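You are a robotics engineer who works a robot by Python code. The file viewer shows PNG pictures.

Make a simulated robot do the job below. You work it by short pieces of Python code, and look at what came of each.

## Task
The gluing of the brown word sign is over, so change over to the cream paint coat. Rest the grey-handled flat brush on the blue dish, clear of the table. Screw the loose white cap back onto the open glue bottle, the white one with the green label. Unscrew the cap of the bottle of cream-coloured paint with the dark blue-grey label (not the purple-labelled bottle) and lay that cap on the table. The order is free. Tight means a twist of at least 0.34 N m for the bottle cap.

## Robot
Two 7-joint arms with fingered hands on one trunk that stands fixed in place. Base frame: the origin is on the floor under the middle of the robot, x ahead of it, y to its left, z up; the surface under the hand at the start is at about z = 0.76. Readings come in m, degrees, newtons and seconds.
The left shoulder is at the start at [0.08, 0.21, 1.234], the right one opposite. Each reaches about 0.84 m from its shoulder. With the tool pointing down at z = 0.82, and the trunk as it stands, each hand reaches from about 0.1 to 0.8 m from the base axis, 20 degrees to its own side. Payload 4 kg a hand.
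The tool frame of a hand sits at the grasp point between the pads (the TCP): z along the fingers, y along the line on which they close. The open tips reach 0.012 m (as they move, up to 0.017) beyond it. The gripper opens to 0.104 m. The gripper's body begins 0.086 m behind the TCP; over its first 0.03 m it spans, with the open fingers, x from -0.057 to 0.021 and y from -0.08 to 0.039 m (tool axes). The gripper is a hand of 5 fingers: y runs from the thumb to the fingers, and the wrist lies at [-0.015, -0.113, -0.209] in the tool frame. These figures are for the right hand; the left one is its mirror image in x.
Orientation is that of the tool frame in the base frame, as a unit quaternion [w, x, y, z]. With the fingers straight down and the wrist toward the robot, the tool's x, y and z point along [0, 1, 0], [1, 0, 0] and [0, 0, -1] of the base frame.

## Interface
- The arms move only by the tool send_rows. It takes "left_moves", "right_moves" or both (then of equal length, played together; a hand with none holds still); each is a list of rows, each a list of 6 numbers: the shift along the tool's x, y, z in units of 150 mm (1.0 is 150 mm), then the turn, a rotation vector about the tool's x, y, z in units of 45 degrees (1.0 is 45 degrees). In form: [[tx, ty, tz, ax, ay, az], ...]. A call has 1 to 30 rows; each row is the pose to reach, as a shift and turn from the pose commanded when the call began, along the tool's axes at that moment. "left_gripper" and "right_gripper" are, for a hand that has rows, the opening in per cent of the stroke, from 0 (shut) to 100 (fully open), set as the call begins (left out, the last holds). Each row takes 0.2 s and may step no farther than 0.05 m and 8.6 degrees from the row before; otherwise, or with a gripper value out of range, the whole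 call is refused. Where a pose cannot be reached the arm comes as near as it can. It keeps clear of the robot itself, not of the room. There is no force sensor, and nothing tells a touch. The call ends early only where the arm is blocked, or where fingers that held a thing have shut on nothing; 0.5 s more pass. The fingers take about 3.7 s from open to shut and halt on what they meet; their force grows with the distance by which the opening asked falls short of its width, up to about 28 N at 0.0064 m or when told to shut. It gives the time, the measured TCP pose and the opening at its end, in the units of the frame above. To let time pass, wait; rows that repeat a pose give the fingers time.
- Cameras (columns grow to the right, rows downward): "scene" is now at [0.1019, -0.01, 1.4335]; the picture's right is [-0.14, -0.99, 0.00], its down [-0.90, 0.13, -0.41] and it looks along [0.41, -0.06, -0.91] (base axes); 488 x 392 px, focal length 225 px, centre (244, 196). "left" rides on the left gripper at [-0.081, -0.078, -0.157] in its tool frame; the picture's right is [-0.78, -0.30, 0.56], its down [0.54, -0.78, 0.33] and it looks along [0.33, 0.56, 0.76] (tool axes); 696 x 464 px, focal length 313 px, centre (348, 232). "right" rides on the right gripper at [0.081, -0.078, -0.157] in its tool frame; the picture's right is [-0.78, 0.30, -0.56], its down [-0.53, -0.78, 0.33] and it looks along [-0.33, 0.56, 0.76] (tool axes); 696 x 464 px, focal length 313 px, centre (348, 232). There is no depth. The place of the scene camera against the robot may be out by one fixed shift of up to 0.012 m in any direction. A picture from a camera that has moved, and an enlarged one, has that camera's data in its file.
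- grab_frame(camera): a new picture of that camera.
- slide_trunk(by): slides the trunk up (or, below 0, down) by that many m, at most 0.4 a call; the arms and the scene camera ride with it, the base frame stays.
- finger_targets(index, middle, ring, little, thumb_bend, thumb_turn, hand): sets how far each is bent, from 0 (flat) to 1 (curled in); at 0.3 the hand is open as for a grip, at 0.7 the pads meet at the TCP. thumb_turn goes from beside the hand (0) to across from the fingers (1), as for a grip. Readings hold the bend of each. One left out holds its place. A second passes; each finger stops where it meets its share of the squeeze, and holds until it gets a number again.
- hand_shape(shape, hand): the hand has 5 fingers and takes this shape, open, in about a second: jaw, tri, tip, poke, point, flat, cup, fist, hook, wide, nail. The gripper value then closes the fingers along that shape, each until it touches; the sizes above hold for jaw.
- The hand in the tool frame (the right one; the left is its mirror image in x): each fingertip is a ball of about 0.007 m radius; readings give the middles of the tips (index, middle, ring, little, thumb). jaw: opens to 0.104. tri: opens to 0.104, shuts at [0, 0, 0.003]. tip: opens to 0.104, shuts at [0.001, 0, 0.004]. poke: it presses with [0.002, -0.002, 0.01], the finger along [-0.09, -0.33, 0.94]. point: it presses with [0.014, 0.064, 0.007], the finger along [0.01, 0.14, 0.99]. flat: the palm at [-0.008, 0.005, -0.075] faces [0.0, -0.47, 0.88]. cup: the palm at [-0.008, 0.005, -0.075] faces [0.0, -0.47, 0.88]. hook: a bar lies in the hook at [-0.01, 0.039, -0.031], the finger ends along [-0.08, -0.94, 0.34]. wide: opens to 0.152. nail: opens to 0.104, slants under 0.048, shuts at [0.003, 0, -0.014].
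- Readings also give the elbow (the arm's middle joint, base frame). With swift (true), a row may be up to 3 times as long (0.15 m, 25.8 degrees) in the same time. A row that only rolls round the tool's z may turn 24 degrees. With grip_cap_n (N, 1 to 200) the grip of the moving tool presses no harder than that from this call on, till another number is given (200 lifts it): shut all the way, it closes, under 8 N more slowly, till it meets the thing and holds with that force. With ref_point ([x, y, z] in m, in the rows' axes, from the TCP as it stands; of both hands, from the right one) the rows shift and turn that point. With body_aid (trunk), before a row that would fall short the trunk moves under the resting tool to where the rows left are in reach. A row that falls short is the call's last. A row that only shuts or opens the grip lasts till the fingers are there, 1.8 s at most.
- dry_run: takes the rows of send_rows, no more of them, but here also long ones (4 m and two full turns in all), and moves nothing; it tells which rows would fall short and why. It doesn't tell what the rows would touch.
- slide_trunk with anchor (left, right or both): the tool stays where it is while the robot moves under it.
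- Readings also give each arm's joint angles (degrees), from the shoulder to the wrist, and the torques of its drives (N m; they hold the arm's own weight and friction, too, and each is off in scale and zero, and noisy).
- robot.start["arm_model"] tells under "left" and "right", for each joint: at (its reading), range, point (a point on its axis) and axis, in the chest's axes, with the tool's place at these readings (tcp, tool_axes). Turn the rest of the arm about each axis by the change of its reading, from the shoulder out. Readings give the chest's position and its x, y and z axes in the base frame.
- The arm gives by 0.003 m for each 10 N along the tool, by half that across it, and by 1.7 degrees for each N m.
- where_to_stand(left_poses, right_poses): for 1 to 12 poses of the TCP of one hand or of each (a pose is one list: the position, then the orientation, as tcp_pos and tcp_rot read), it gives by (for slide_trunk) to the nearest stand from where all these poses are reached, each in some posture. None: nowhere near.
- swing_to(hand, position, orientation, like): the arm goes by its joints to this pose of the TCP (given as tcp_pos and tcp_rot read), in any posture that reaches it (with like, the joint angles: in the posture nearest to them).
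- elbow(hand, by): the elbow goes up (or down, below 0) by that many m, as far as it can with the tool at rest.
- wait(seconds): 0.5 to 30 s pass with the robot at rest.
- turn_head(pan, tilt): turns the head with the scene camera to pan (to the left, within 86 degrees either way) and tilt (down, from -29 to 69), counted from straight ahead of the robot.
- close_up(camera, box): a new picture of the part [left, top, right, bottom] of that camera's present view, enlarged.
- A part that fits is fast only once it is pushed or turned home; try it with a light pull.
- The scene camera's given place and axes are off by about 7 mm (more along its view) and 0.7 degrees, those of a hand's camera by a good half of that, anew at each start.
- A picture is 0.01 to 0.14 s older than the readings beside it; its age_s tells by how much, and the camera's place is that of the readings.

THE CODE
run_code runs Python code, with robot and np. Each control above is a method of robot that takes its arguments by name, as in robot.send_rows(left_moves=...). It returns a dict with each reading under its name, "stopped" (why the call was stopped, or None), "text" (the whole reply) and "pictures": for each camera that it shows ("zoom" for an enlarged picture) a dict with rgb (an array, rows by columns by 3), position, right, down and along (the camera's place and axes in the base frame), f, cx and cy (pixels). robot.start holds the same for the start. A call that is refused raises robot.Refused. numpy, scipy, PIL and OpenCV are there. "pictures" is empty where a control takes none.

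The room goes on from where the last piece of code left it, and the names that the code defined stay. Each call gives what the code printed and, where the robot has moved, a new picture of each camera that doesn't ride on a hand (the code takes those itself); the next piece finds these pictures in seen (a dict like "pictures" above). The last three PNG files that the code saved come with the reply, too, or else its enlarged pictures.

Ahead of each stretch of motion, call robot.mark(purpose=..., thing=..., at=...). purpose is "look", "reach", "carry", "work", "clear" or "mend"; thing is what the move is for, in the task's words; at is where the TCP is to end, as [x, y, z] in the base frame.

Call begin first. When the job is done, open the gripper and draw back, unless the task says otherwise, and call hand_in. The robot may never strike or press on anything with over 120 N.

Request:
begin()

```text
The code runs in /workdir/runs/start0.
time: 0.0
left_tcp_pos: [0.5425, 0.1413, 1.0462]
left_tcp_rot: [-0.001, 0.707, 0.707, -0.001]
left_width: 0.1037
left_shape: jaw
left_bend: [0.3, 0.3, 0.3, 0.3, 0.3, 0.97]
left_fingertips: [[-0.0059, 0.0576, 0.0032], [0.0107, 0.0581, 0.0048], [0.0278, 0.0599, 0.0003], [0.0426, 0.0568, -0.0191], [0.0003, -0.0586, 0.0023]]
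left_joint angles: [-5.1, 43.5, -4.7, 101.1, -2.6, -107.8, 7.9]
left_joint torques: [0.18, 13.71, -0.48, 4.77, -0.15, 0.83, 0.1]
left_elbow: [0.2728, 0.1934, 1.0028]
right_tcp_pos: [0.5182, -0.2282, 1.078]
right_tcp_rot: [-0.002, 0.707, 0.707, 0.0]
right_width: 0.1035
right_shape: jaw
right_bend: [0.3, 0.3, 0.3, 0.3, 0.3, 0.97]
right_fingertips: [[0.0061, 0.0571, 0.0029], [-0.0108, 0.0591, 0.0043], [-0.0281, 0.0587, -0.0011], [-0.0427, 0.0575, -0.0195], [0.0001, -0.0594, 0.0014]]
right_joint angles: [10.6, 46.6, -5.8, 106.4, 8.2, -115.5, 0.8]
right_joint torques: [0.79, 11.55, 1.44, 4.18, -0.07, 0.91, -0.03]
right_elbow: [0.2833, -0.2522, 1.0131]
trunk travel left (down, up): [-0.609, 0.231]
chest position: [0.0024, 0.0009, 1.234]
chest axes: [[1.0, -0.0002, -0.0029], [0.0002, 1.0, 0.0003], [0.0029, -0.0003, 1.0]]
head pan, tilt: [-8.1, 65.5]
at 0 s; pictures: scene
```

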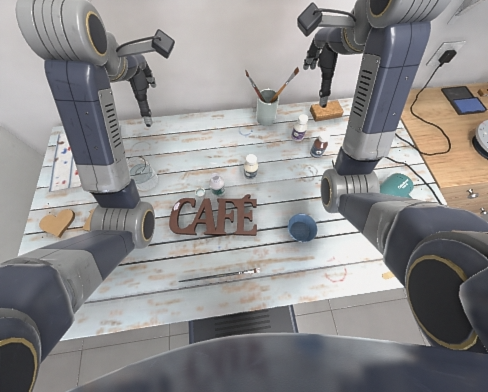

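```python
from PIL import Image
import json
print(robot.start.keys())
print(robot.start['arm_model'])
p=robot.start['pictures']['scene']
print({k:v for k,v in p.items() if k!='rgb'})
def save(p,name,s=1):
    im=Image.fromarray(np.asarray(p['rgb']).astype(np.uint8))
    if s!=1: im=im.resize((int(im.width*s),int(im.height*s)),Image.LANCZOS)
    im.save(name)
z=robot.close_up(camera='scene',box=[150,100,350,300]); print(z['text']); zp=z['pictures']['zoom']; save(zp,'a.png'); print(zp['rgb'].shape,{k:v for k,v in zp.items() if k!='rgb'})
L0=robot.grab_frame(camera='left')['pictures']['left'];save(L0,'b.png')
R0=robot.grab_frame(camera='right')['pictures']['right'];save(R0,'c.png')
```

```text
dict_keys(['stopped', 'text', 'time', 'left_tcp_pos', 'left_tcp_rot', 'left_width', 'left_shape', 'left_bend', 'left_fingertips', 'left_joint angles', 'left_joint torques', 'left_elbow', 'right_tcp_pos', 'right_tcp_rot', 'right_width', 'right_shape', 'right_bend', 'right_fingertips', 'right_joint angles', 'right_joint torques', 'right_elbow', 'trunk travel left (down, up)', 'chest position', 'chest axes', 'head pan, tilt', 'pictures', 'arm_model'])
{'left': {'at': [-5.08, 43.53, -4.72, 101.09, -2.63, -107.84, 7.93], 'range': [[-107.0, 107.0], [-66.0, 124.0], [-147.0, 147.0], [2.0, 147.0], [-164.0, 164.0], [-115.0, 115.0], [-172.0, 172.0]], 'point': [[0.0763, 0.2104, 0.0703], [0.0765, 0.2103, 0.0003], [0.1384, 0.2048, -0.0648], [0.2687, 0.1949, -0.2304], [0.3067, 0.1841, -0.1407], [0.4219, 0.1573, 0.0255], [0.4643, 0.1573, -0.0302]], 'axis': [[-0.0029, 0.0003, 1.0], [-0.0885, -0.9961, 0.0], [-0.6881, 0.0611, 0.723], [-0.1475, -0.9874, -0.0568], [-0.5648, 0.1312, -0.8147], [-0.11, -0.9904, -0.0833], [-0.6055, 0.0003, 0.7959]], 'slides': [False, False, False, False, False, False, False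], 'tcp': [0.5363, 0.1422, -0.1832], 'tool_axes': [[0.0002, 1.0, -0.0003], [1.0, -0.0002, 0.0046], [0.0046, -0.0003, -1.0]]}, 'right': {'at': [10.63, 46.61, -5.83, 106.39, 8.19, -115.45, 0.84], 'range': [[-107.0, 107.0], [-66.0, 124.0], [-147.0, 147.0], [2.0, 147.0], [-164.0, 164.0], [-115.0, 115.0], [-172.0, 172.0]], 'point': [[0.0763, -0.2096, 0.0704], [0.0765, -0.2097, 0.0004], [0.1409, -0.2217, -0.0613], [0.2776, -0.2494, -0.2196], [0.3039, -0.2454, -0.1252], [0.3974, -0.2428, 0.0561], [0.4398, -0.2428, 0.0004]], 'axis': [[0.0029, -0.0003, -1.0], [-0.1844, -0.9828, -0.0003], [0.7162, -0.1342, -0.6849], [-0.1151, -0.9906, 0.0737], [0.4583, 0.0129, 0.8887], [0.0116, -0.9999, 0.0085], [0.6055, 0.0003, -0.7958]], 'slides': [False, False, False, False, False, False, False], 'tcp': [0.5119, -0.2277, -0.1526], 'tool_axes': [[0.0, 1.0, 0.0004], [1.0, 0.0, 0.0046], [0.0046, 0.0004, -1.0]]}}
{'position': array([ 0.1019, -0.01  ,  1.4335]), 'right': array([-1.411e-01, -9.900e-01,  1.000e-04]), 'down': array([-0.9017,  0.1285, -0.4128]), 'along': array([ 0.4086, -0.0584, -0.9108]), 'f': 224.9, 'cx': 244.0, 'cy': 196.0, 'age_s': 0.034}
1.96 times; it has an f, cx and cy of its own
(392, 488, 3) {'position': array([ 0.1019, -0.01  ,  1.4335]), 'right': array([-1.411e-01, -9.900e-01,  1.000e-04]), 'down': array([-0.9017,  0.1285, -0.4128]), 'along': array([ 0.4086, -0.0584, -0.9108]), 'f': 440.8, 'cx': 232.2, 'cy': 188.2, 'age_s': 0.034}
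at 0 s; pictures: a.png, b.png, c.png
```

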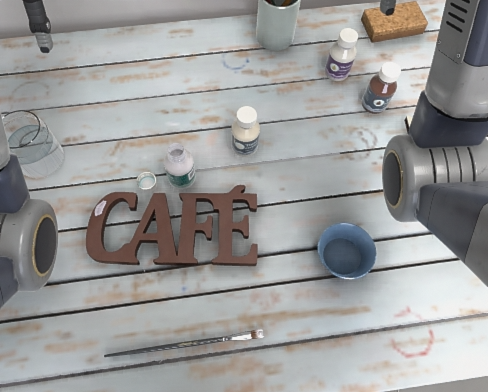

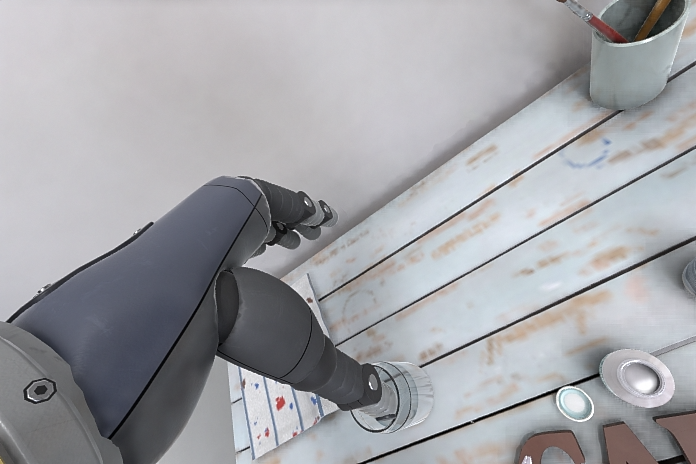

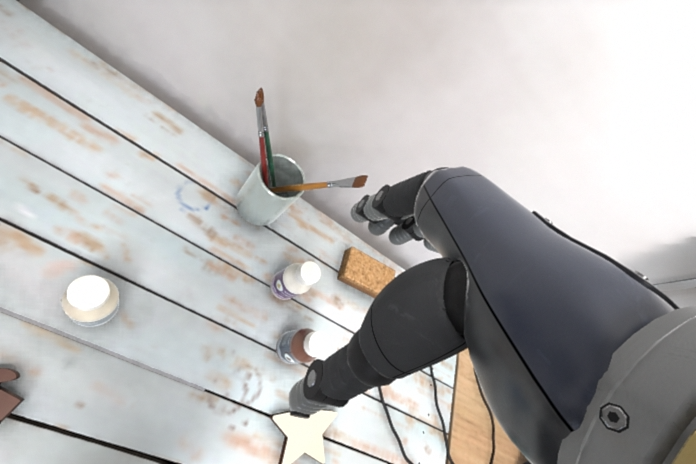

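```python
S0=p
def zoom(cam,box,name,s=2):
    z=robot.close_up(camera=cam,box=box)['pictures']['zoom']; save(z,name,s); return z
Z1=zoom('scene',[188,146,268,210],'a.png')
Z2=zoom('left',[540,330,696,434],'b.png',1.5)
Z3=zoom('right',[30,260,150,340],'c.png',1.5)
for z in (Z1,Z2,Z3): print(z['rgb'].shape,{k:v for k,v in z.items() if k!='rgb'})
```

```text
(392, 488, 3) {'position': array([ 0.1019, -0.01  ,  1.4335]), 'right': array([-1.411e-01, -9.900e-01,  1.000e-04]), 'down': array([-0.9017,  0.1285, -0.4128]), 'along': array([ 0.4086, -0.0584, -0.9108]), 'f': 1371.8, 'cx': 341.6, 'cy': 305.8, 'age_s': 0.034}
(464, 696, 3) {'position': array([0.4646, 0.0587, 1.204 ]), 'right': array([-0.2969, -0.7753, -0.5575]), 'down': array([-0.7766,  0.5358, -0.3315]), 'along': array([ 0.5558,  0.3346, -0.7611]), 'f': 1395.9, 'cx': -856.6, 'cy': -437.2, 'age_s': 0.027}
(464, 696, 3) {'position': array([ 0.4412, -0.1478,  1.2354]), 'right': array([ 0.2986, -0.776 ,  0.5556]), 'down': array([-0.7771, -0.5356, -0.3305]), 'along': array([ 0.5541, -0.333 , -0.7629]), 'f': 1814.6, 'cx': 1844.4, 'cy': -162.4, 'age_s': 0.036}
at 0 s; pictures: a.png, b.png, c.png
```

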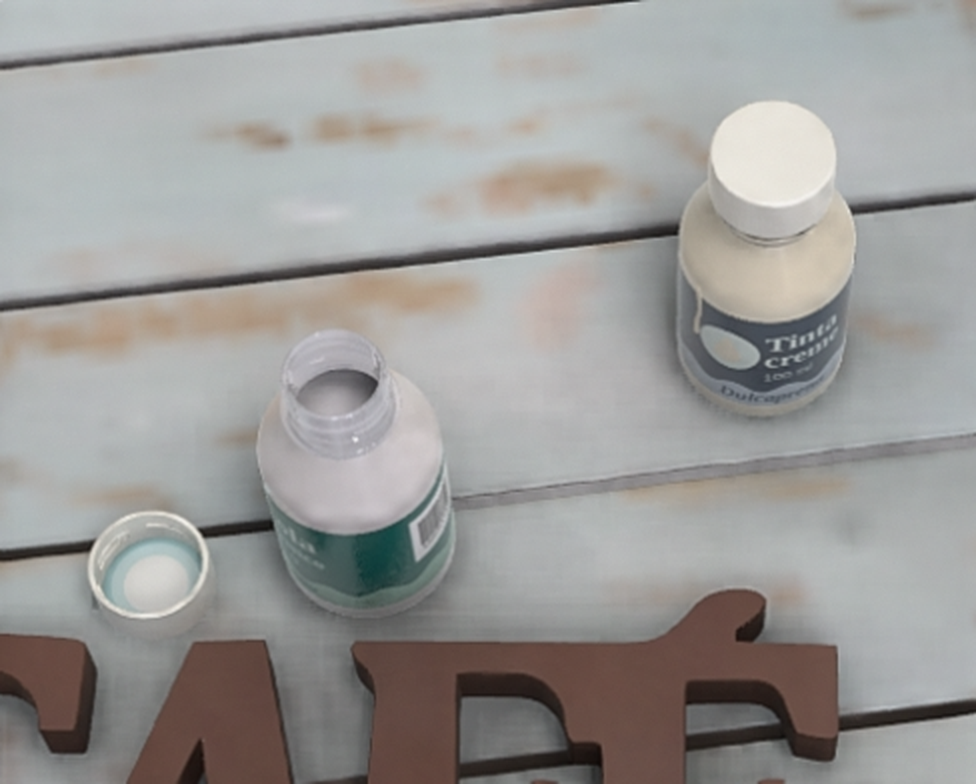

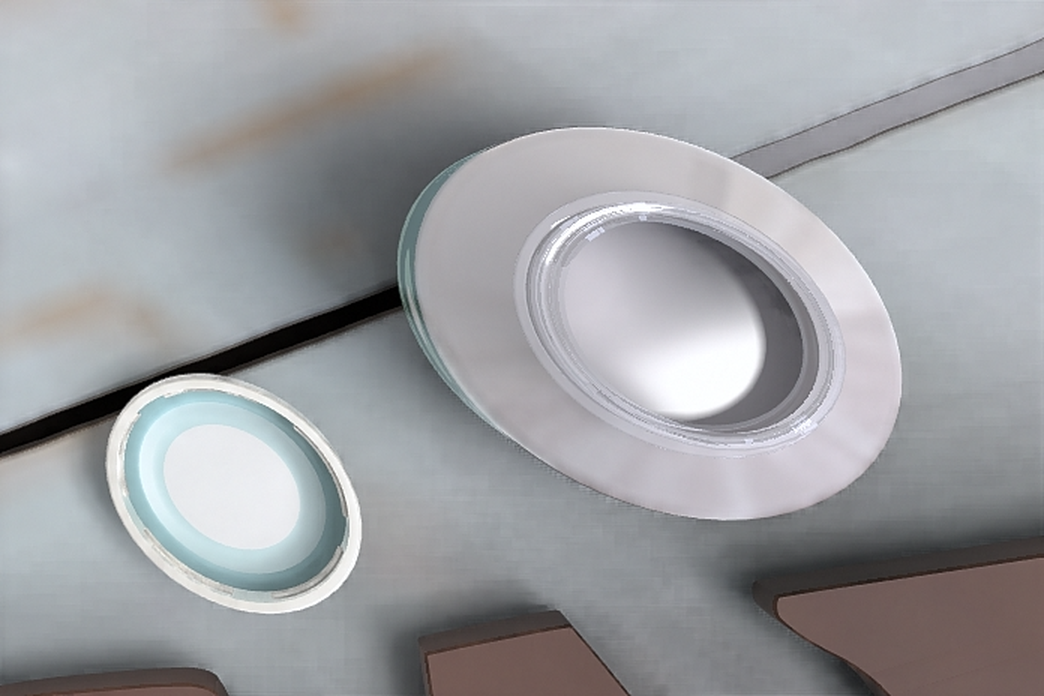

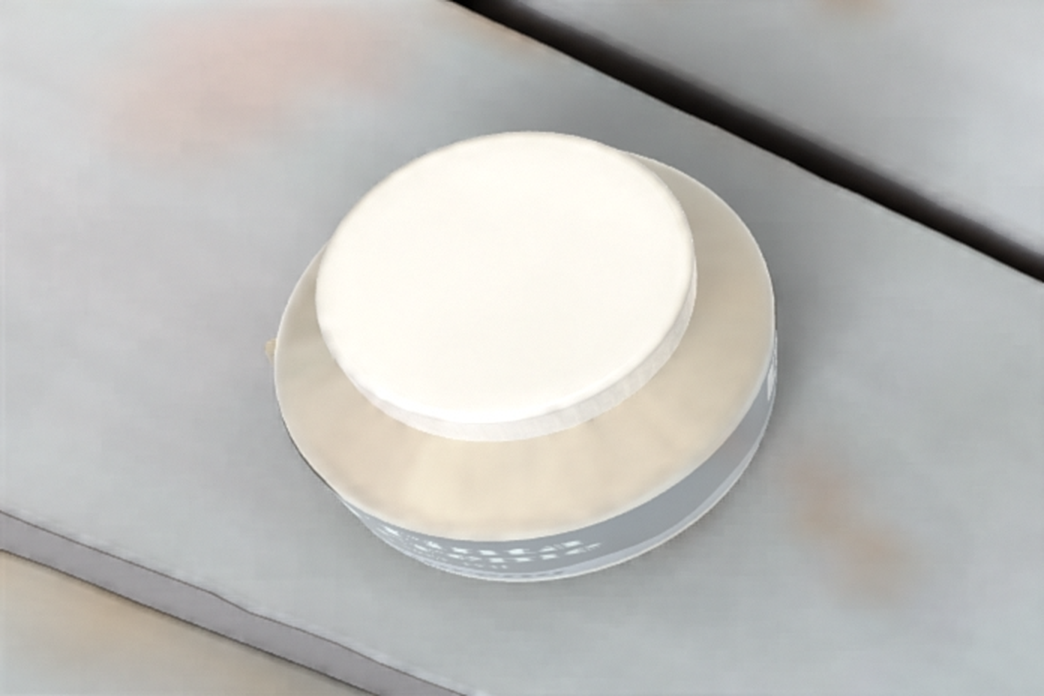

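```python
Z4=zoom('scene',[170,235,270,315],'a.png')
Z5=zoom('scene',[262,195,342,259],'b.png')
Z6=zoom('scene',[20,110,220,270],'c.png')
```

```text
at 0 s; pictures: a.png, b.png, c.png
```

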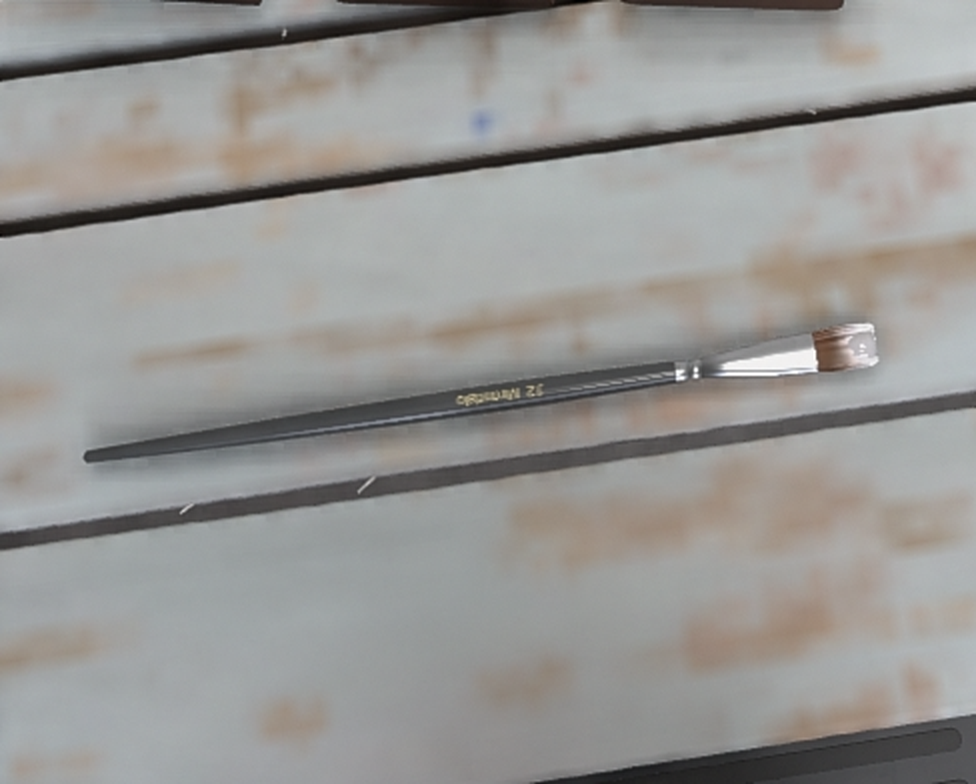

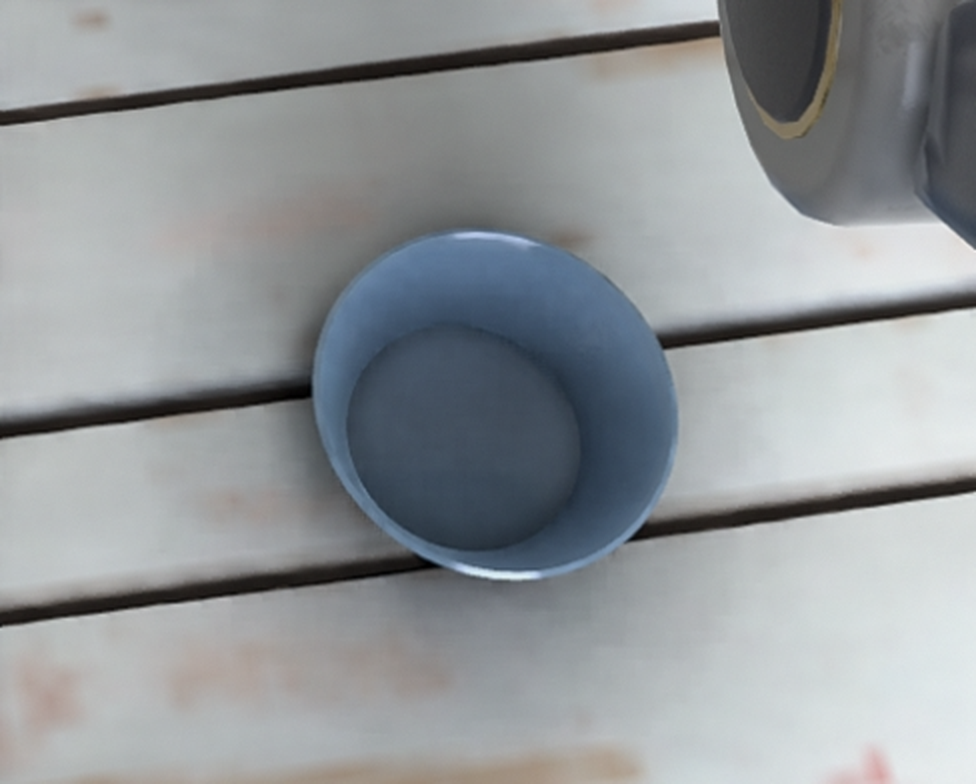

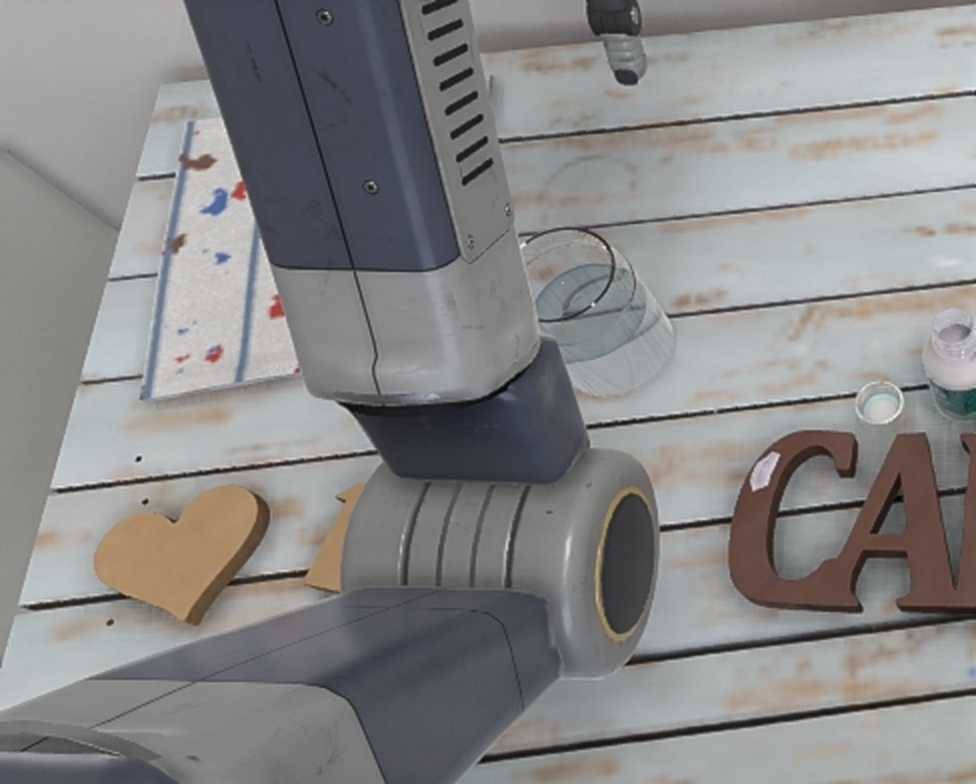

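```python
from scipy.spatial.transform import Rotation as Rot
import cv2
np.set_printoptions(precision=4,suppress=True,linewidth=150)
def ray(p,u,v,s=1):
    u=u/s; v=v/s
    d=np.array(p['along'])+np.array(p['right'])*(u-p['cx'])/p['f']+np.array(p['down'])*(v-p['cy'])/p['f']
    return np.array(p['position']),d/np.linalg.norm(d)
def onz(p,u,v,z,s=1):
    o,d=ray(p,u,v,s); return o+d*(z-o[2])/d[2]
def proj(p,X,s=1):
    d=np.atleast_2d(X)-np.array(p['position'])
    a=d@np.array(p['along'])
    return np.c_[p['cx']+p['f']*(d@np.array(p['right']))/a,p['cy']+p['f']*(d@np.array(p['down']))/a]*s
def tri(*rays):
    A=np.zeros((3,3));b=np.zeros(3)
    for o,d in rays:
        M=np.eye(3)-np.outer(d,d);A+=M;b+=M@o
    X=np.linalg.solve(A,b)
    return X,[float(np.linalg.norm(np.cross(X-o,d))) for o,d in rays]
print('cream cap top',tri(ray(Z1,773,154,2),ray(Z3,505,277,1.5)))
print('glue mouth',tri(ray(Z1,334,376,2),ray(Z2,690,325,1.5)))
print('loose cap rim',tri(ray(Z1,149,565,2),ray(Z2,234,493,1.5)))
print('loose cap floor',tri(ray(Z1,157,583,2),ray(Z2,231,487,1.5)))
print('F corner top',tri(ray(Z1,353,644,2),ray(Z2,778,598,1.5)))
print('A corner top',tri(ray(Z1,192,643,2),ray(Z2,426,655,1.5)), tri(ray(Z1,264,641,2),ray(Z2,569,624,1.5)))
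for n,(u,v) in dict(tail=(84,458),tip=(877,344),fer=(676,372),fer2=(815,353)).items(): print(n,onz(Z4,u,v,0.765,2))
for zz in (0.79,0.80,0.81):
  print('dish',[onz(Z5,u,v,zz,2) for u,v in [(313,385),(679,420),(480,229),(515,581)]])
print('dish floor',[onz(Z5,u,v,0.763,2) for u,v in [(346,425),(581,445),(455,324),(475,550)]])
print('jar',onz(Z6,610,345,0.76,2),onz(Z6,570,280,0.86,2))
```

```text
cream cap top (array([ 0.4876, -0.0865,  0.8493]), [0.0016491316720418125, 0.0016491316720416988])
glue mouth (array([0.4419, 0.0252, 0.8444]), [0.002944359328406437, 0.0029443593284064146])
loose cap rim (array([0.4361, 0.084 , 0.7655]), [0.003772061210423163, 0.0037720612104231352])
loose cap floor (array([0.4362, 0.0841, 0.7536]), [0.0034889531574061753, 0.0034889531574061675])
F corner top (array([0.4052, 0.0313, 0.7665]), [0.004157841276518085, 0.0041578412765181025])
A corner top (array([0.4108, 0.0737, 0.7671]), [0.0038901561768250764, 0.0038901561768250855]) (array([0.4092, 0.055 , 0.7662]), [0.003742310189835898, 0.0037423101898359074])
tail [0.1681 0.1642 0.765 ]
tip [ 0.1668 -0.0649  0.765 ]
fer [ 0.1674 -0.0059  0.765 ]
fer2 [ 0.1669 -0.0466  0.765 ]
dish [array([ 0.2745, -0.1652,  0.79  ]), array([ 0.2534, -0.2508,  0.79  ]), array([ 0.3079, -0.2152,  0.79  ]), array([ 0.221 , -0.2018,  0.79  ])]
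dish [array([ 0.2718, -0.1628,  0.8   ]), array([ 0.2511, -0.247 ,  0.8   ]), array([ 0.3047, -0.212 ,  0.8   ]), array([ 0.2192, -0.1988,  0.8   ])]
dish [array([ 0.2691, -0.1604,  0.81  ]), array([ 0.2487, -0.2433,  0.81  ]), array([ 0.3015, -0.2088,  0.81  ]), array([ 0.2173, -0.1958,  0.81  ])]
dish floor [array([ 0.2704, -0.1777,  0.763 ]), array([ 0.257 , -0.2348,  0.763 ]), array([ 0.2924, -0.2112,  0.763 ]), array([ 0.2349, -0.202 ,  0.763 ])]
jar [0.5091 0.2714 0.76  ] [0.4977 0.2555 0.86  ]
at 0 s; pictures: none, as the robot has not moved
```

```python
AM=robot.start['arm_model']
last=robot.start
def q2R(q): return Rot.from_quat([q[1],q[2],q[3],q[0]]).as_matrix()
def R2q(R):
    q=Rot.from_matrix(R).as_quat(); return [float(q[3]),float(q[0]),float(q[1]),float(q[2])]
RD=np.array([[0,1,0],[1,0,0],[0,0,-1.]]).T
def Rz(a): return Rot.from_euler('z',a,degrees=True).as_matrix()
def Rx(a): return Rot.from_euler('x',a,degrees=True).as_matrix()
def Ry(a): return Rot.from_euler('y',a,degrees=True).as_matrix()
def down(yaw): return Rz(yaw)@RD
def pose(p,R): return [float(x) for x in p]+R2q(R)
def fk(h,q,chest=None,allp=False):
    m=AM[h]; R=np.eye(3); t=np.zeros(3); pts=[]
    for i in range(7):
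        a=np.array(m['axis'][i]); a=a/np.linalg.norm(a); c=np.array(m['point'][i])
        pts.append(R@c+t)
        Ri=Rot.from_rotvec(a*np.radians(q[i]-m['at'][i])).as_matrix()
        t=R@(c-Ri@c)+t; R=R@Ri
    C=np.array(last['chest axes']).T; c0=np.array(last['chest position']) if chest is None else chest
    P=C@(R@np.array(m['tcp'])+t)+c0; RR=C@R@np.array(m['tool_axes']).T
    if allp: return P,RR,[C@x+c0 for x in pts]
    return P,RR
for h in ('left','right'): print(fk(h,last[h+'_joint angles'],allp=True))
for h in ('left','right'):
  for yaw in (0,30,-30,150,-150,180):
    r=robot.where_to_stand(**{h+'_poses':[pose([0.167,0.025,0.765],down(yaw))]})
    print(h,yaw,r['text'])
```

```text
(array([0.5382, 0.1429, 1.0492]), array([[ 0.0014,  1.    ,  0.002 ],
       [ 1.    , -0.0014, -0.0003],
       [-0.0003,  0.002 , -1.    ]]), [array([0.0789, 0.2113, 1.3041]), array([0.0789, 0.2112, 1.2341]), array([0.1406, 0.2057, 1.1688]), array([0.2703, 0.1958, 1.0028]), array([0.3086, 0.1849, 1.0924]), array([0.4244, 0.1581, 1.2582]), array([0.4666, 0.158 , 1.2024])])
(array([ 0.5136, -0.2267,  1.0797]), array([[-0.0007,  1.    ,  0.0009],
       [ 1.    ,  0.0007,  0.0007],
       [ 0.0007,  0.0009, -1.    ]]), [array([ 0.0789, -0.2087,  1.3041]), array([ 0.0789, -0.2088,  1.2341]), array([ 0.1431, -0.2208,  1.1722]), array([ 0.2793, -0.2484,  1.0135]), array([ 0.3059, -0.2444,  1.1078]), array([ 0.3999, -0.242 ,  1.2888]), array([ 0.4421, -0.2419,  1.233 ])])
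left 0 by: 0.0
left 30 by: 0.0
left -30 by: 0.0
left 150 by: 0.0
left -150 by: 0.0
left 180 by: 0.0
right 0 by: 0.0
right 30 by: 0.0
right -30 by: 0.0
right 150 by: 0.0
right -150 by: 0.0
right 180 by: 0.0
at 0 s; pictures: scene
```

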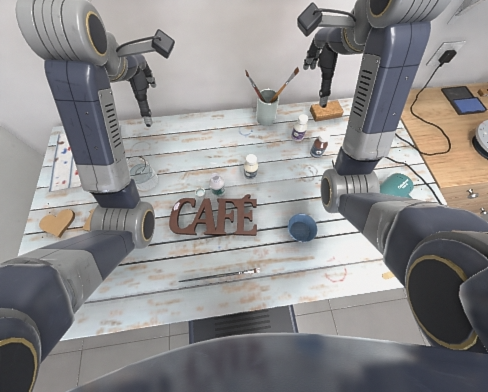

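```python
from PIL import ImageDraw
def tips(h,r=None):
    r=r or last
    return np.array(r[h+'_tcp_pos'])+np.array(r[h+'_fingertips'])@q2R(r[h+'_tcp_rot']).T
def toim(p,s=1):
    im=Image.fromarray(np.asarray(p['rgb']).astype(np.uint8))
    return im.resize((int(im.width*s),int(im.height*s)),Image.LANCZOS) if s!=1 else im
def draw_tips(im,p,s,hs=('left','right')):
    d=ImageDraw.Draw(im)
    for h in hs:
        for X in tips(h):
            a=(X-p['position'])@p['along']
            if a<0.02: continue
            u,v=proj(p,X,s)[0]; r=0.007*p['f']/a*s
            d.ellipse([u-r,v-r,u+r,v+r],outline=(255,0,0))
    return im
def box_at(cam,X,w,pic=None):
    pic=pic or robot.grab_frame(camera=cam)['pictures'][cam]
    H,W=pic['rgb'].shape[:2]
    u,v=proj(pic,X)[0]; hh=w*H/W
    l=min(max(u-w/2,0),W-w); t=min(max(v-hh/2,0),H-hh)
    return [int(l),int(t),int(l+w),int(t+hh)]
def zat(cam,X,w):
    return robot.close_up(camera=cam,box=box_at(cam,X,w))['pictures']['zoom']
def hcat(ims,name):
    W=sum(i.width for i in ims);H=max(i.height for i in ims);o=Image.new('RGB',(W,H));x=0
    for i in ims:o.paste(i,(x,0));x+=i.width
    o.save(name)
a=zat('scene',last['left_tcp_pos'],84); b=zat('scene',last['right_tcp_pos'],84)
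hcat([draw_tips(toim(a,1.5),a,1.5),draw_tips(toim(b,1.5),b,1.5)],'a.png')
ZA,ZB=a,b
a=zat('left',last['left_tcp_pos'],420); draw_tips(toim(a,1.5),a,1.5).save('b.png')
b=zat('right',last['right_tcp_pos'],420); draw_tips(toim(b,1.5),b,1.5).save('c.png')
```

```text
at 0 s; pictures: a.png, b.png, c.png
```

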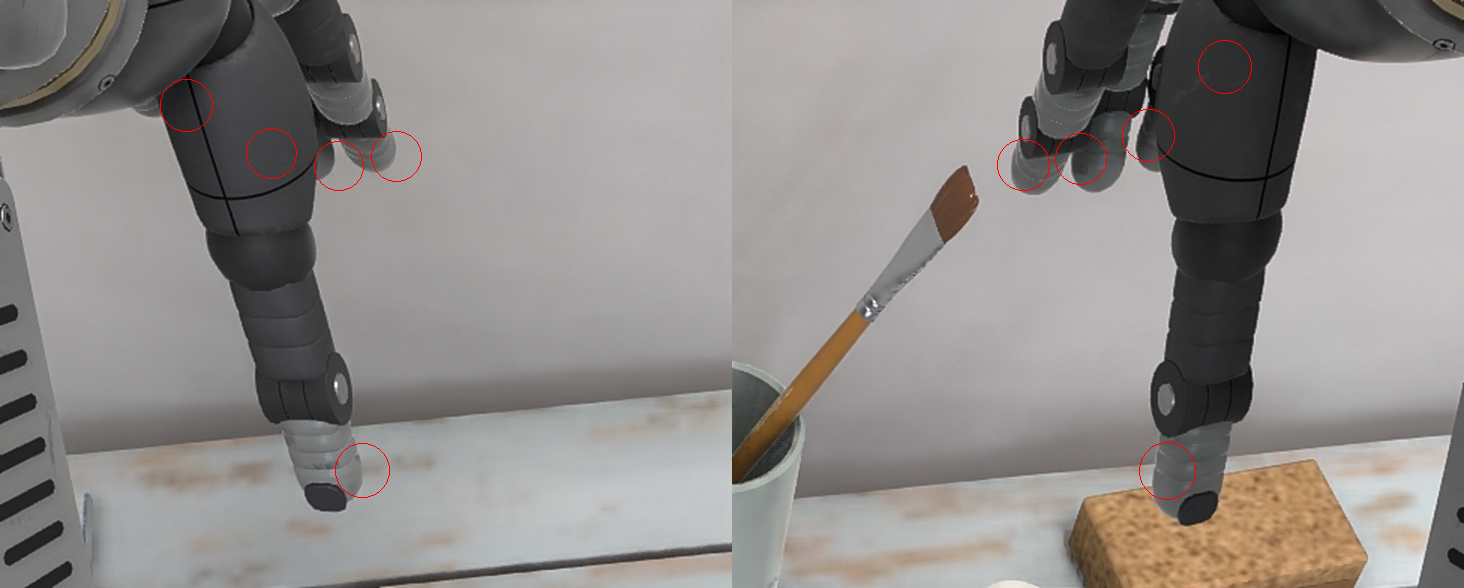

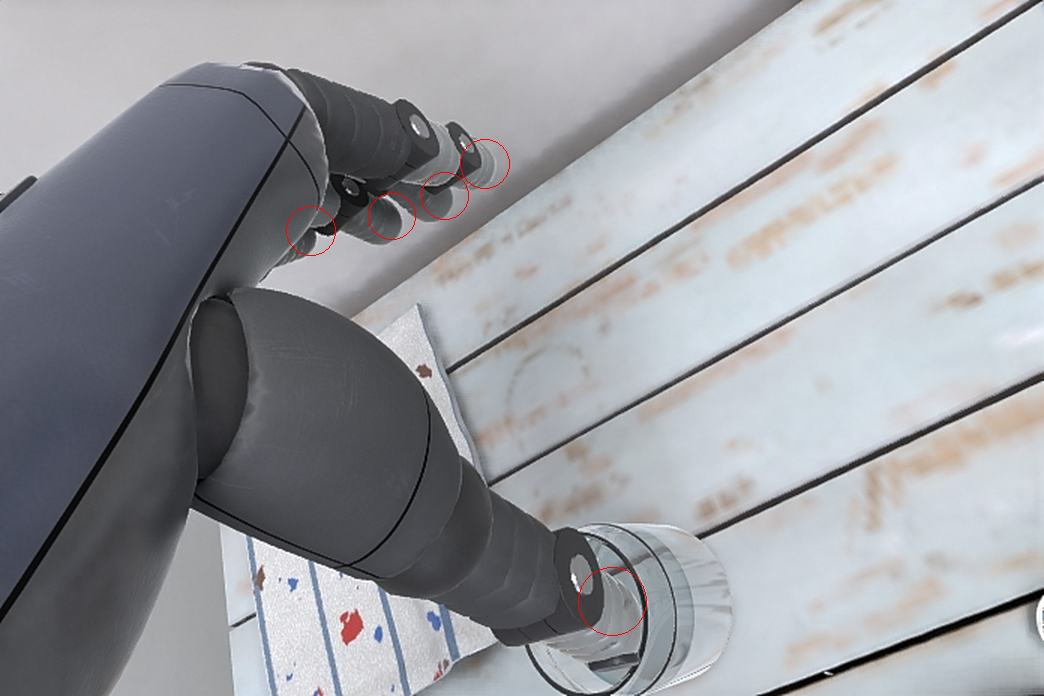

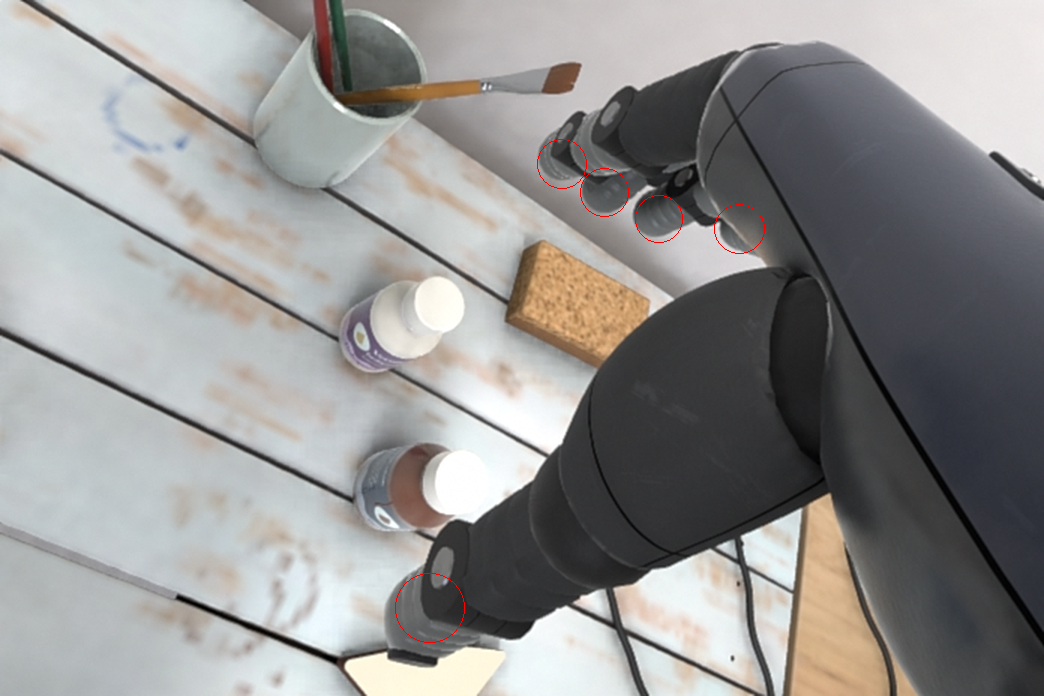

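```python
import time
def mosaic(cam,k=4):
    base=robot.grab_frame(camera=cam)['pictures'][cam]; H,W=base['rgb'].shape[:2]
    w,h=W//k,H//k
    out=np.zeros((H*k,W*k,3),np.uint8)
    for i in range(k):
        for j in range(k):
            z=robot.close_up(camera=cam,box=[j*w,i*h,(j+1)*w,(i+1)*h])['pictures']['zoom']
            out[i*H:(i+1)*H,j*W:(j+1)*W]=z['rgb']
            if i==0 and j==0: m={kk:v for kk,v in z.items()}
    m['rgb']=out; m['cam']=cam; m['state']={k_:v for k_,v in last.items() if k_ not in('pictures','text')}
    return m
t=time.time()
MS0=mosaic('scene');ML0=mosaic('left');MR0=mosaic('right');print(time.time()-t)
print([(m['f'],m['cx'],m['cy'],m['rgb'].shape) for m in (MS0,ML0,MR0)])
def ortho(p,z,xr=(0.1,0.8),yr=(-0.45,0.45),res=0.001):
    xs=np.arange(xr[1],xr[0],-res); ys=np.arange(yr[1],yr[0],-res)
    Y,X=np.meshgrid(ys,xs); P=np.c_[X.ravel(),Y.ravel(),np.full(X.size,z)]
    uv=proj(p,P)-0.5; a=(P-p['position'])@p['along']; uv[a<0.01]=-10
    return cv2.remap(np.asarray(p['rgb']).astype(np.uint8),uv[:,0].reshape(X.shape).astype(np.float32),uv[:,1].reshape(X.shape).astype(np.float32),cv2.INTER_LINEAR)
for m,n in ((MS0,'a'),(ML0,'b'),(MR0,'c')): Image.fromarray(ortho(m,0.755)).save(n+'.png')
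```

```text
26.725643157958984
[(899.6, 976.0, 784.0, (1568, 1952, 3)), (1251.5, 1392.0, 928.0, (1856, 2784, 3)), (1251.5, 1392.0, 928.0, (1856, 2784, 3))]
at 0 s; pictures: a.png, b.png, c.png
```

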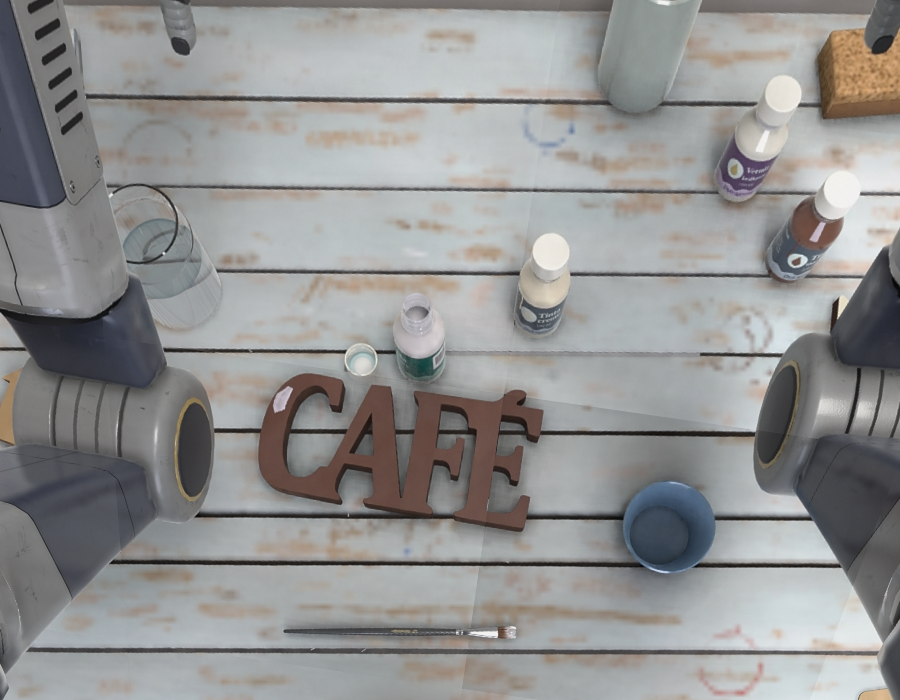

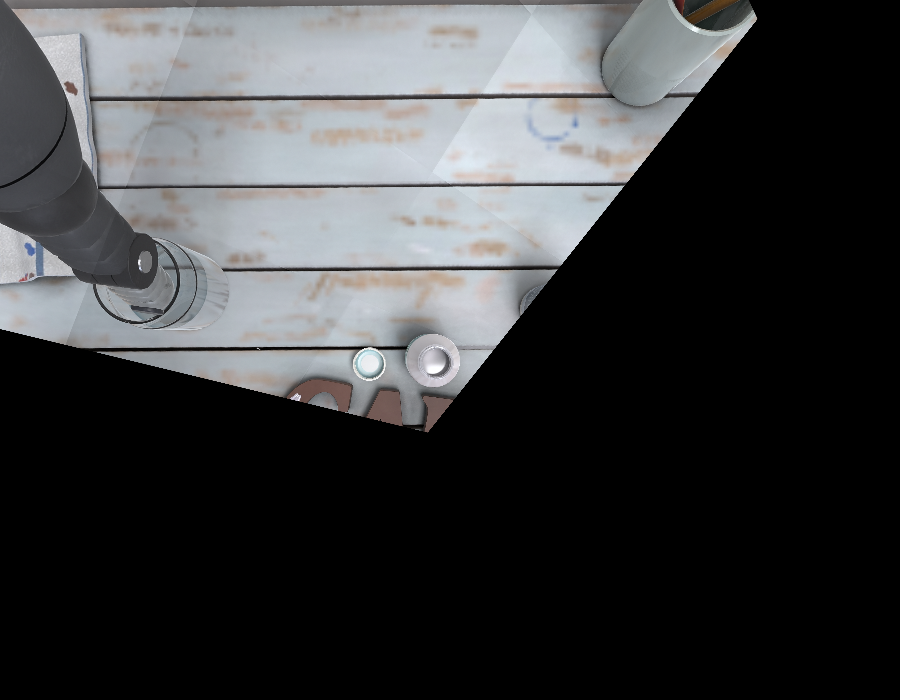

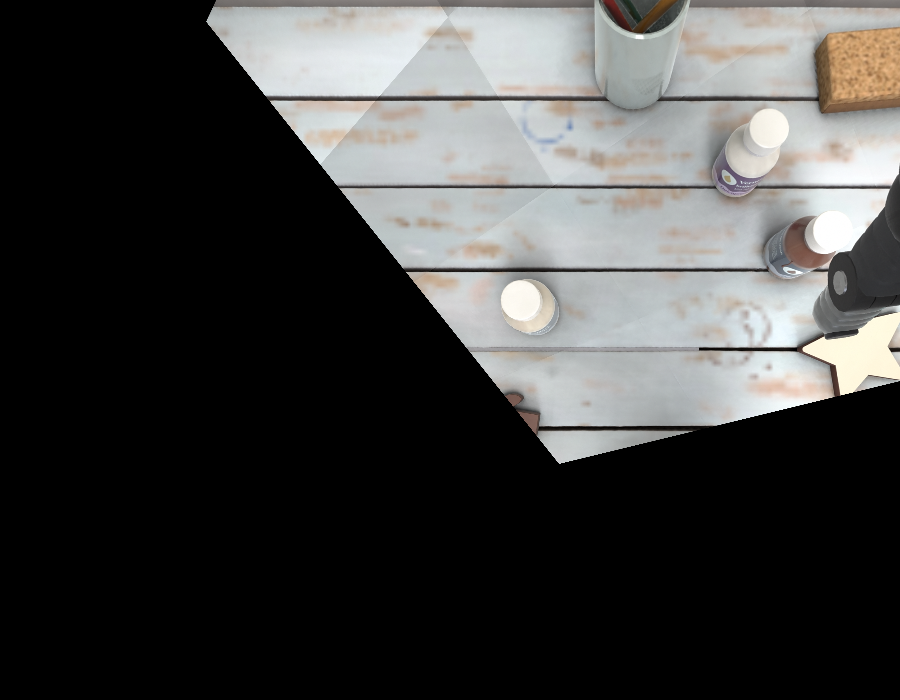

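```python
from scipy.optimize import least_squares
from scipy.ndimage import gaussian_filter
ZL,ZR=a,b
def feat(img):
    f=img.astype(np.float32); c=(f[...,0]-f[...,2])/(f.sum(2)+30)
    return gaussian_filter(c,1.0)-gaussian_filter(c,10)
def matches(p1,p2,z=0.755,xr=(0.1,0.8),yr=(-0.45,0.45),res=0.001,hs=24,sr=14,thr=0.85,step=24):
    o1,o2=ortho(p1,z,xr,yr,res),ortho(p2,z,xr,yr,res); f1,f2=feat(o1),feat(o2); out=[]
    def ok(o,i,j,k):
        g=o[i-k:i+k,j-k:j+k].mean(2); return (g<115).mean()<0.14 and (g<1).mean()<0.01
    for i in range(hs+sr,o1.shape[0]-hs-sr,step):
        for j in range(hs+sr,o1.shape[1]-hs-sr,step):
            if not(ok(o1,i,j,hs) and ok(o2,i,j,hs+4)): continue
            T=f1[i-hs:i+hs,j-hs:j+hs]
            if T.std()<0.005: continue
            r=cv2.matchTemplate(f2[i-hs-sr:i+hs+sr,j-hs-sr:j+hs+sr],T,cv2.TM_CCOEFF_NORMED)
            a_,b_=np.unravel_index(r.argmax(),r.shape)
            if r.max()<thr or min(a_,b_)==0 or max(a_,b_)==2*sr: continue
            da=0.5*(r[a_-1,b_]-r[a_+1,b_])/(r[a_-1,b_]-2*r[a_,b_]+r[a_+1,b_]); db=0.5*(r[a_,b_-1]-r[a_,b_+1])/(r[a_,b_-1]-2*r[a_,b_]+r[a_,b_+1])
            X1=np.array([xr[1]-i*res,yr[1]-j*res,z]); X2=X1-res*np.array([a_+da-sr,b_+db-sr,0])
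            out.append(np.r_[proj(p1,X1)[0],proj(p2,X2)[0]])
    return np.array(out)
def lite(p,cam): return dict({k:(np.array(v) if k in('position','right','down','along') else v) for k,v in p.items() if k not in('rgb',)},cam=cam)
PAIRS=[]
for A,B in ((MS0,ML0),(MS0,MR0),(ML0,MR0)):
    m=matches(A,B); print(len(m)); PAIRS.append((lite(A,A['cam']),lite(B,B['cam']),m))
CAL={c:np.zeros(6) for c in('scene','left','right')}
def cor(p,cam=None,cal=None):
    cal=(cal or CAL)[cam or p['cam']]
    M=np.array([p['right'],p['down'],p['along']]).T
    M2=M@Rot.from_rotvec(cal[3:]).as_matrix()
    q=dict(p); q['position']=np.array(p['position'])+M@cal[:3]; q['right'],q['down'],q['along']=M2.T
    return q
def onzv(p,uv,z):
    d=p['along']+np.outer((uv[:,0]-p['cx'])/p['f'],p['right'])+np.outer((uv[:,1]-p['cy'])/p['f'],p['down'])
    return p['position']+d*((z-p['position'][2])/d[:,2])[:,None]
nomR=np.array([[0.006,0.058,0.003],[-0.011,0.0588,0.0043],[-0.028,0.0595,0],[-0.043,0.057,-0.019],[0,-0.0595,0.002]])
def T2B(h,x,r=None):
    r=r or last; x=np.array(x,float)*([-1,1,1] if h=='left' else [1,1,1])
    return np.array(r[h+'_tcp_pos'])+q2R(r[h+'_tcp_rot'])@x
st0=robot.start
KN=[] # (pic, uv, X, sigma)
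for pic,cam,h,obs in ((ZA,'scene','left',{0:(370,146),1:(310,153),4:(333,474)}),(ZB,'scene','right',{0:(303,169),1:(364,167),2:(431,146),4:(450,489)}),
    (ZL,'left','left',{0:(483,165),1:(437,197),2:(381,219)}),(ZR,'right','right',{0:(562,157),1:(603,191),2:(657,217)})):
    for k,uv in obs.items(): KN.append((lite(pic,cam),np.array(uv)/1.5,T2B(h,nomR[k],st0),0.002 if k==4 else 0.001))
PINS=[]
for pic,cam,h,obs in ((ZA,'scene','left',[(353,47),(379,107),(341,388)]),(ZB,'scene','right',[(320,57),(294,129),(433,399)]),(ZL,'left','left',[(419,127),(465,142),(582,572)]),(ZR,'right','right',[(610,113),(565,133),(443,568)])):
    for k,uv in enumerate(obs): PINS.append((lite(pic,cam),np.array(uv)/1.5,h,k))
def resid(x):
    cal={'scene':x[0:6],'left':x[6:12],'right':x[12:18]}; zt=x[18]; pins=x[19:28].reshape(3,3); r=[]
    r+=list(x[0:6]/np.array([.007,.007,.012,.008,.008,.008]))
    for k in (6,12): r+=list(x[k:k+6]/np.array([.0025,.0025,.004,.005,.005,.005]))
    r.append((zt-0.76)/0.005)
    for A,B,m in PAIRS:
        if len(m)==0: continue
        e=(onzv(cor(A,cal=cal),m[:,:2],zt)-onzv(cor(B,cal=cal),m[:,2:],zt))[:,:2].ravel()
        e=e/0.0007; e=np.sign(e)*np.sqrt(2*np.log1p(e*e/2)); r+=list(e*min(1,np.sqrt(10/len(m))))
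    def pr(pic,uv,X,s):
        c=cor(pic,cal=cal); d=(X-c['position'])@c['along']; return list((proj(c,X)[0]-uv)*d/c['f']/s)
    for pic,uv,X,s in KN: r+=pr(pic,uv,X,s)
    for pic,uv,h,k in PINS: r+=pr(pic,uv,T2B(h,pins[k],st0),0.0007)
    return np.array(r)
x0=np.r_[np.zeros(18),0.755,0.015,0.06,-0.04,0.015,0.06,-0.015,0.008,-0.06,-0.02]
sol=least_squares(resid,x0,x_scale=0.01); xs=sol.x
sd=np.sqrt(np.diag(np.linalg.inv(sol.jac.T@sol.jac)))
print(xs[:18].reshape(3,6),xs[18],xs[19:].reshape(3,3)); print(sd[:19]); print(sol.fun[-50:], np.sqrt(np.mean(sol.fun[19:-50]**2)))
CAL={'scene':xs[0:6],'left':xs[6:12],'right':xs[12:18]};ZT=xs[18]
z1,z2,z3=cor(Z1,'scene'),cor(Z2,'left'),cor(Z3,'right')
print('cream cap top',tri(ray(z1,773,154,2),ray(z3,505,277,1.5)))
print('glue mouth',tri(ray(z1,334,376,2),ray(z2,690,325,1.5)))
print('loose cap rim',tri(ray(z1,149,565,2),ray(z2,234,493,1.5)))
print('loose cap floor',tri(ray(z1,157,583,2),ray(z2,231,487,1.5)))
print('F corner top',tri(ray(z1,353,644,2),ray(z2,778,598,1.5)))
print('A corner top',tri(ray(z1,192,643,2),ray(z2,426,655,1.5)), tri(ray(z1,264,641,2),ray(z2,569,624,1.5)))
```

```text
165
151
91
[[ 0.0008 -0.0055  0.0152  0.0042  0.005  -0.0103]
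 [ 0.0018 -0.0013  0.0014 -0.002   0.0031  0.0034]
 [ 0.0007  0.0014  0.0038  0.0018  0.0023 -0.0042]] 0.7610039494897345 [[ 0.0159  0.0435 -0.0371]
 [ 0.0133  0.0536 -0.012 ]
 [ 0.0099 -0.0542 -0.02  ]]
[0.0015 0.0015 0.0012 0.0026 0.0022 0.0015 0.0007 0.0008 0.0016 0.0027 0.0025 0.0017 0.0007 0.0007 0.0016 0.0025 0.0025 0.0015 0.0029]
[ 0.6009  0.5054  0.3485  0.6173 -0.2377 -0.0215  0.0033 -0.0384 -0.2537 -0.1537 -0.4626 -0.4298 -0.0393 -0.1864 -2.108   0.0893 -0.8961 -0.0621
  0.3359  0.5682 -0.7702  0.1972 -0.3105 -0.233  -0.6842 -0.594   0.3278  0.1351  0.2248  0.5351 -0.4434 -0.0889  0.3736 -0.1024  0.2596 -0.4856
 -0.0099 -0.0073  0.6682 -0.5388  0.7828 -0.0783  0.0054 -0.214   0.6847  0.4174  0.744  -0.0675 -0.478   0.1008] 0.09693230921163981
cream cap top (array([ 0.4885, -0.0905,  0.8567]), [5.673715782693867e-05, 5.673715782696888e-05])
glue mouth (array([0.4428, 0.0217, 0.8519]), [0.00014088490784747631, 0.00014088490784745414])
loose cap rim (array([0.4369, 0.0783, 0.7759]), [0.000113057994939572, 0.00011305799493953084])
loose cap floor (array([0.437 , 0.0784, 0.7645]), [0.00021932163701259602, 0.0002193216370125227])
F corner top (array([0.4069, 0.0271, 0.7773]), [0.00041646537253484556, 0.0004164653725348664])
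A corner top (array([0.4124, 0.0683, 0.7776]), [0.0001209334715696136, 0.00012093347156957225]) (array([0.4109, 0.0502, 0.7769]), [2.9787916428871647e-06, 2.9787916428538343e-06])
at 0 s; pictures: none, as the robot has not moved
```

```python
def circ(c,r,n=(0,0,1),N=72):
    n=np.array(n,float); n/=np.linalg.norm(n); a=np.cross(n,[1,0.1,0.2]);a/=np.linalg.norm(a);b=np.cross(n,a)
    t=np.linspace(0,2*np.pi,N+1); return np.array(c)+r*(np.outer(np.cos(t),a)+np.outer(np.sin(t),b))
def over(p,s,curves,im=None,col=(255,0,0)):
    im=im or toim(p,s); d=ImageDraw.Draw(im)
    for c in curves:
        for u,v in proj(p,c,s): d.ellipse([u-1,v-1,u+1,v+1],fill=col)
    return im
G=np.array([0.4428,0.0217]);C=np.array([0.4885,-0.0905]);K=np.array([0.4369,0.0783])
cv=[circ([*G,0.8519],0.0128),circ([*G,0.824],0.0228),circ([*G,0.765],0.0228),
    circ([*C,0.8567],0.0156),circ([*C,0.842],0.0156),circ([*C,0.822],0.0228),circ([*C,0.765],0.0228),
    circ([*K,0.7759],0.0163),circ([*K,0.761],0.0163)]
over(z1,2.5,cv).save('a.png'); hcat([over(z2,1.2,cv),over(z3,1.2,cv)],'b.png')
z4,z5,z6=cor(Z4,'scene'),cor(Z5,'scene'),cor(Z6,'scene')
for n,(u,v) in dict(tail=(84,458),tip=(877,344),fer=(676,372),fer2=(815,353),w1=(488,383),w2=(492,413)).items(): print(n,onz(z4,u,v,0.765,2))
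fl=np.array([onz(z5,u,v,0.765,2) for u,v in [(346,425),(581,445),(455,324),(475,550)]]);print(fl.mean(0),fl)
for zz in (0.80,0.805,0.81,0.815):
  pts=np.array([onz(z5,u,v,zz,2) for u,v in [(313,385),(679,420),(480,229),(515,581)]]);print(zz,pts.mean(0),np.linalg.norm(pts-pts.mean(0),axis=1))
ms,ml,mr=cor(MS0),cor(ML0),cor(MR0)
print('jar',onz(z6,610,345,0.761,2), tri(ray(z6,570,275,2),ray(ml,383*4,398*4)))
print('brown',tri(ray(cor(zp,'scene'),391,71),ray(cor(ZR,'right'),462,481,1.5)),'purple',tri(ray(cor(zp,'scene'),348,36),ray(cor(ZR,'right'),439,303,1.5)))
print('brush tip',tri(ray(cor(ZB,'scene'),240,185,1.5),ray(cor(ZR,'right'),578,76,1.5)))
Z7=zoom('scene',[300,100,488,251],'c.png')
```

```text
tail [0.1786 0.1528 0.765 ]
tip [ 0.1792 -0.0721  0.765 ]
fer [ 0.1792 -0.0141  0.765 ]
fer2 [ 0.1791 -0.0541  0.765 ]
w1 [0.1834 0.0391 0.765 ]
w2 [0.1752 0.0388 0.765 ]
[ 0.2753 -0.2105  0.765 ] [[ 0.2817 -0.1821  0.765 ]
 [ 0.2691 -0.2385  0.765 ]
 [ 0.3036 -0.215   0.765 ]
 [ 0.247  -0.2064  0.765 ]]
0.8 [ 0.2736 -0.2094  0.8   ] [0.043  0.0426 0.043  0.0424]
0.805 [ 0.2723 -0.2078  0.805 ] [0.0426 0.0423 0.0426 0.042 ]
0.81 [ 0.2711 -0.2062  0.81  ] [0.0423 0.0419 0.0423 0.0417]
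0.815 [ 0.2698 -0.2047  0.815 ] [0.0419 0.0416 0.0419 0.0414]
jar [0.5116 0.2599 0.761 ] (array([0.5032, 0.243 , 0.8583]), [0.0024837856005039995, 0.002483785600504037])
brown (array([ 0.5465, -0.3378,  0.8504]), [0.0002826356458412872, 0.0002826356458412932]) purple (array([ 0.627 , -0.2857,  0.8517]), [0.0004400887866753922, 0.0004400887866752311])
brush tip (array([ 0.7333, -0.2712,  0.953 ]), [0.00021519376359458253, 0.00021519376359452704])
at 0 s; pictures: a.png, b.png, c.png
```

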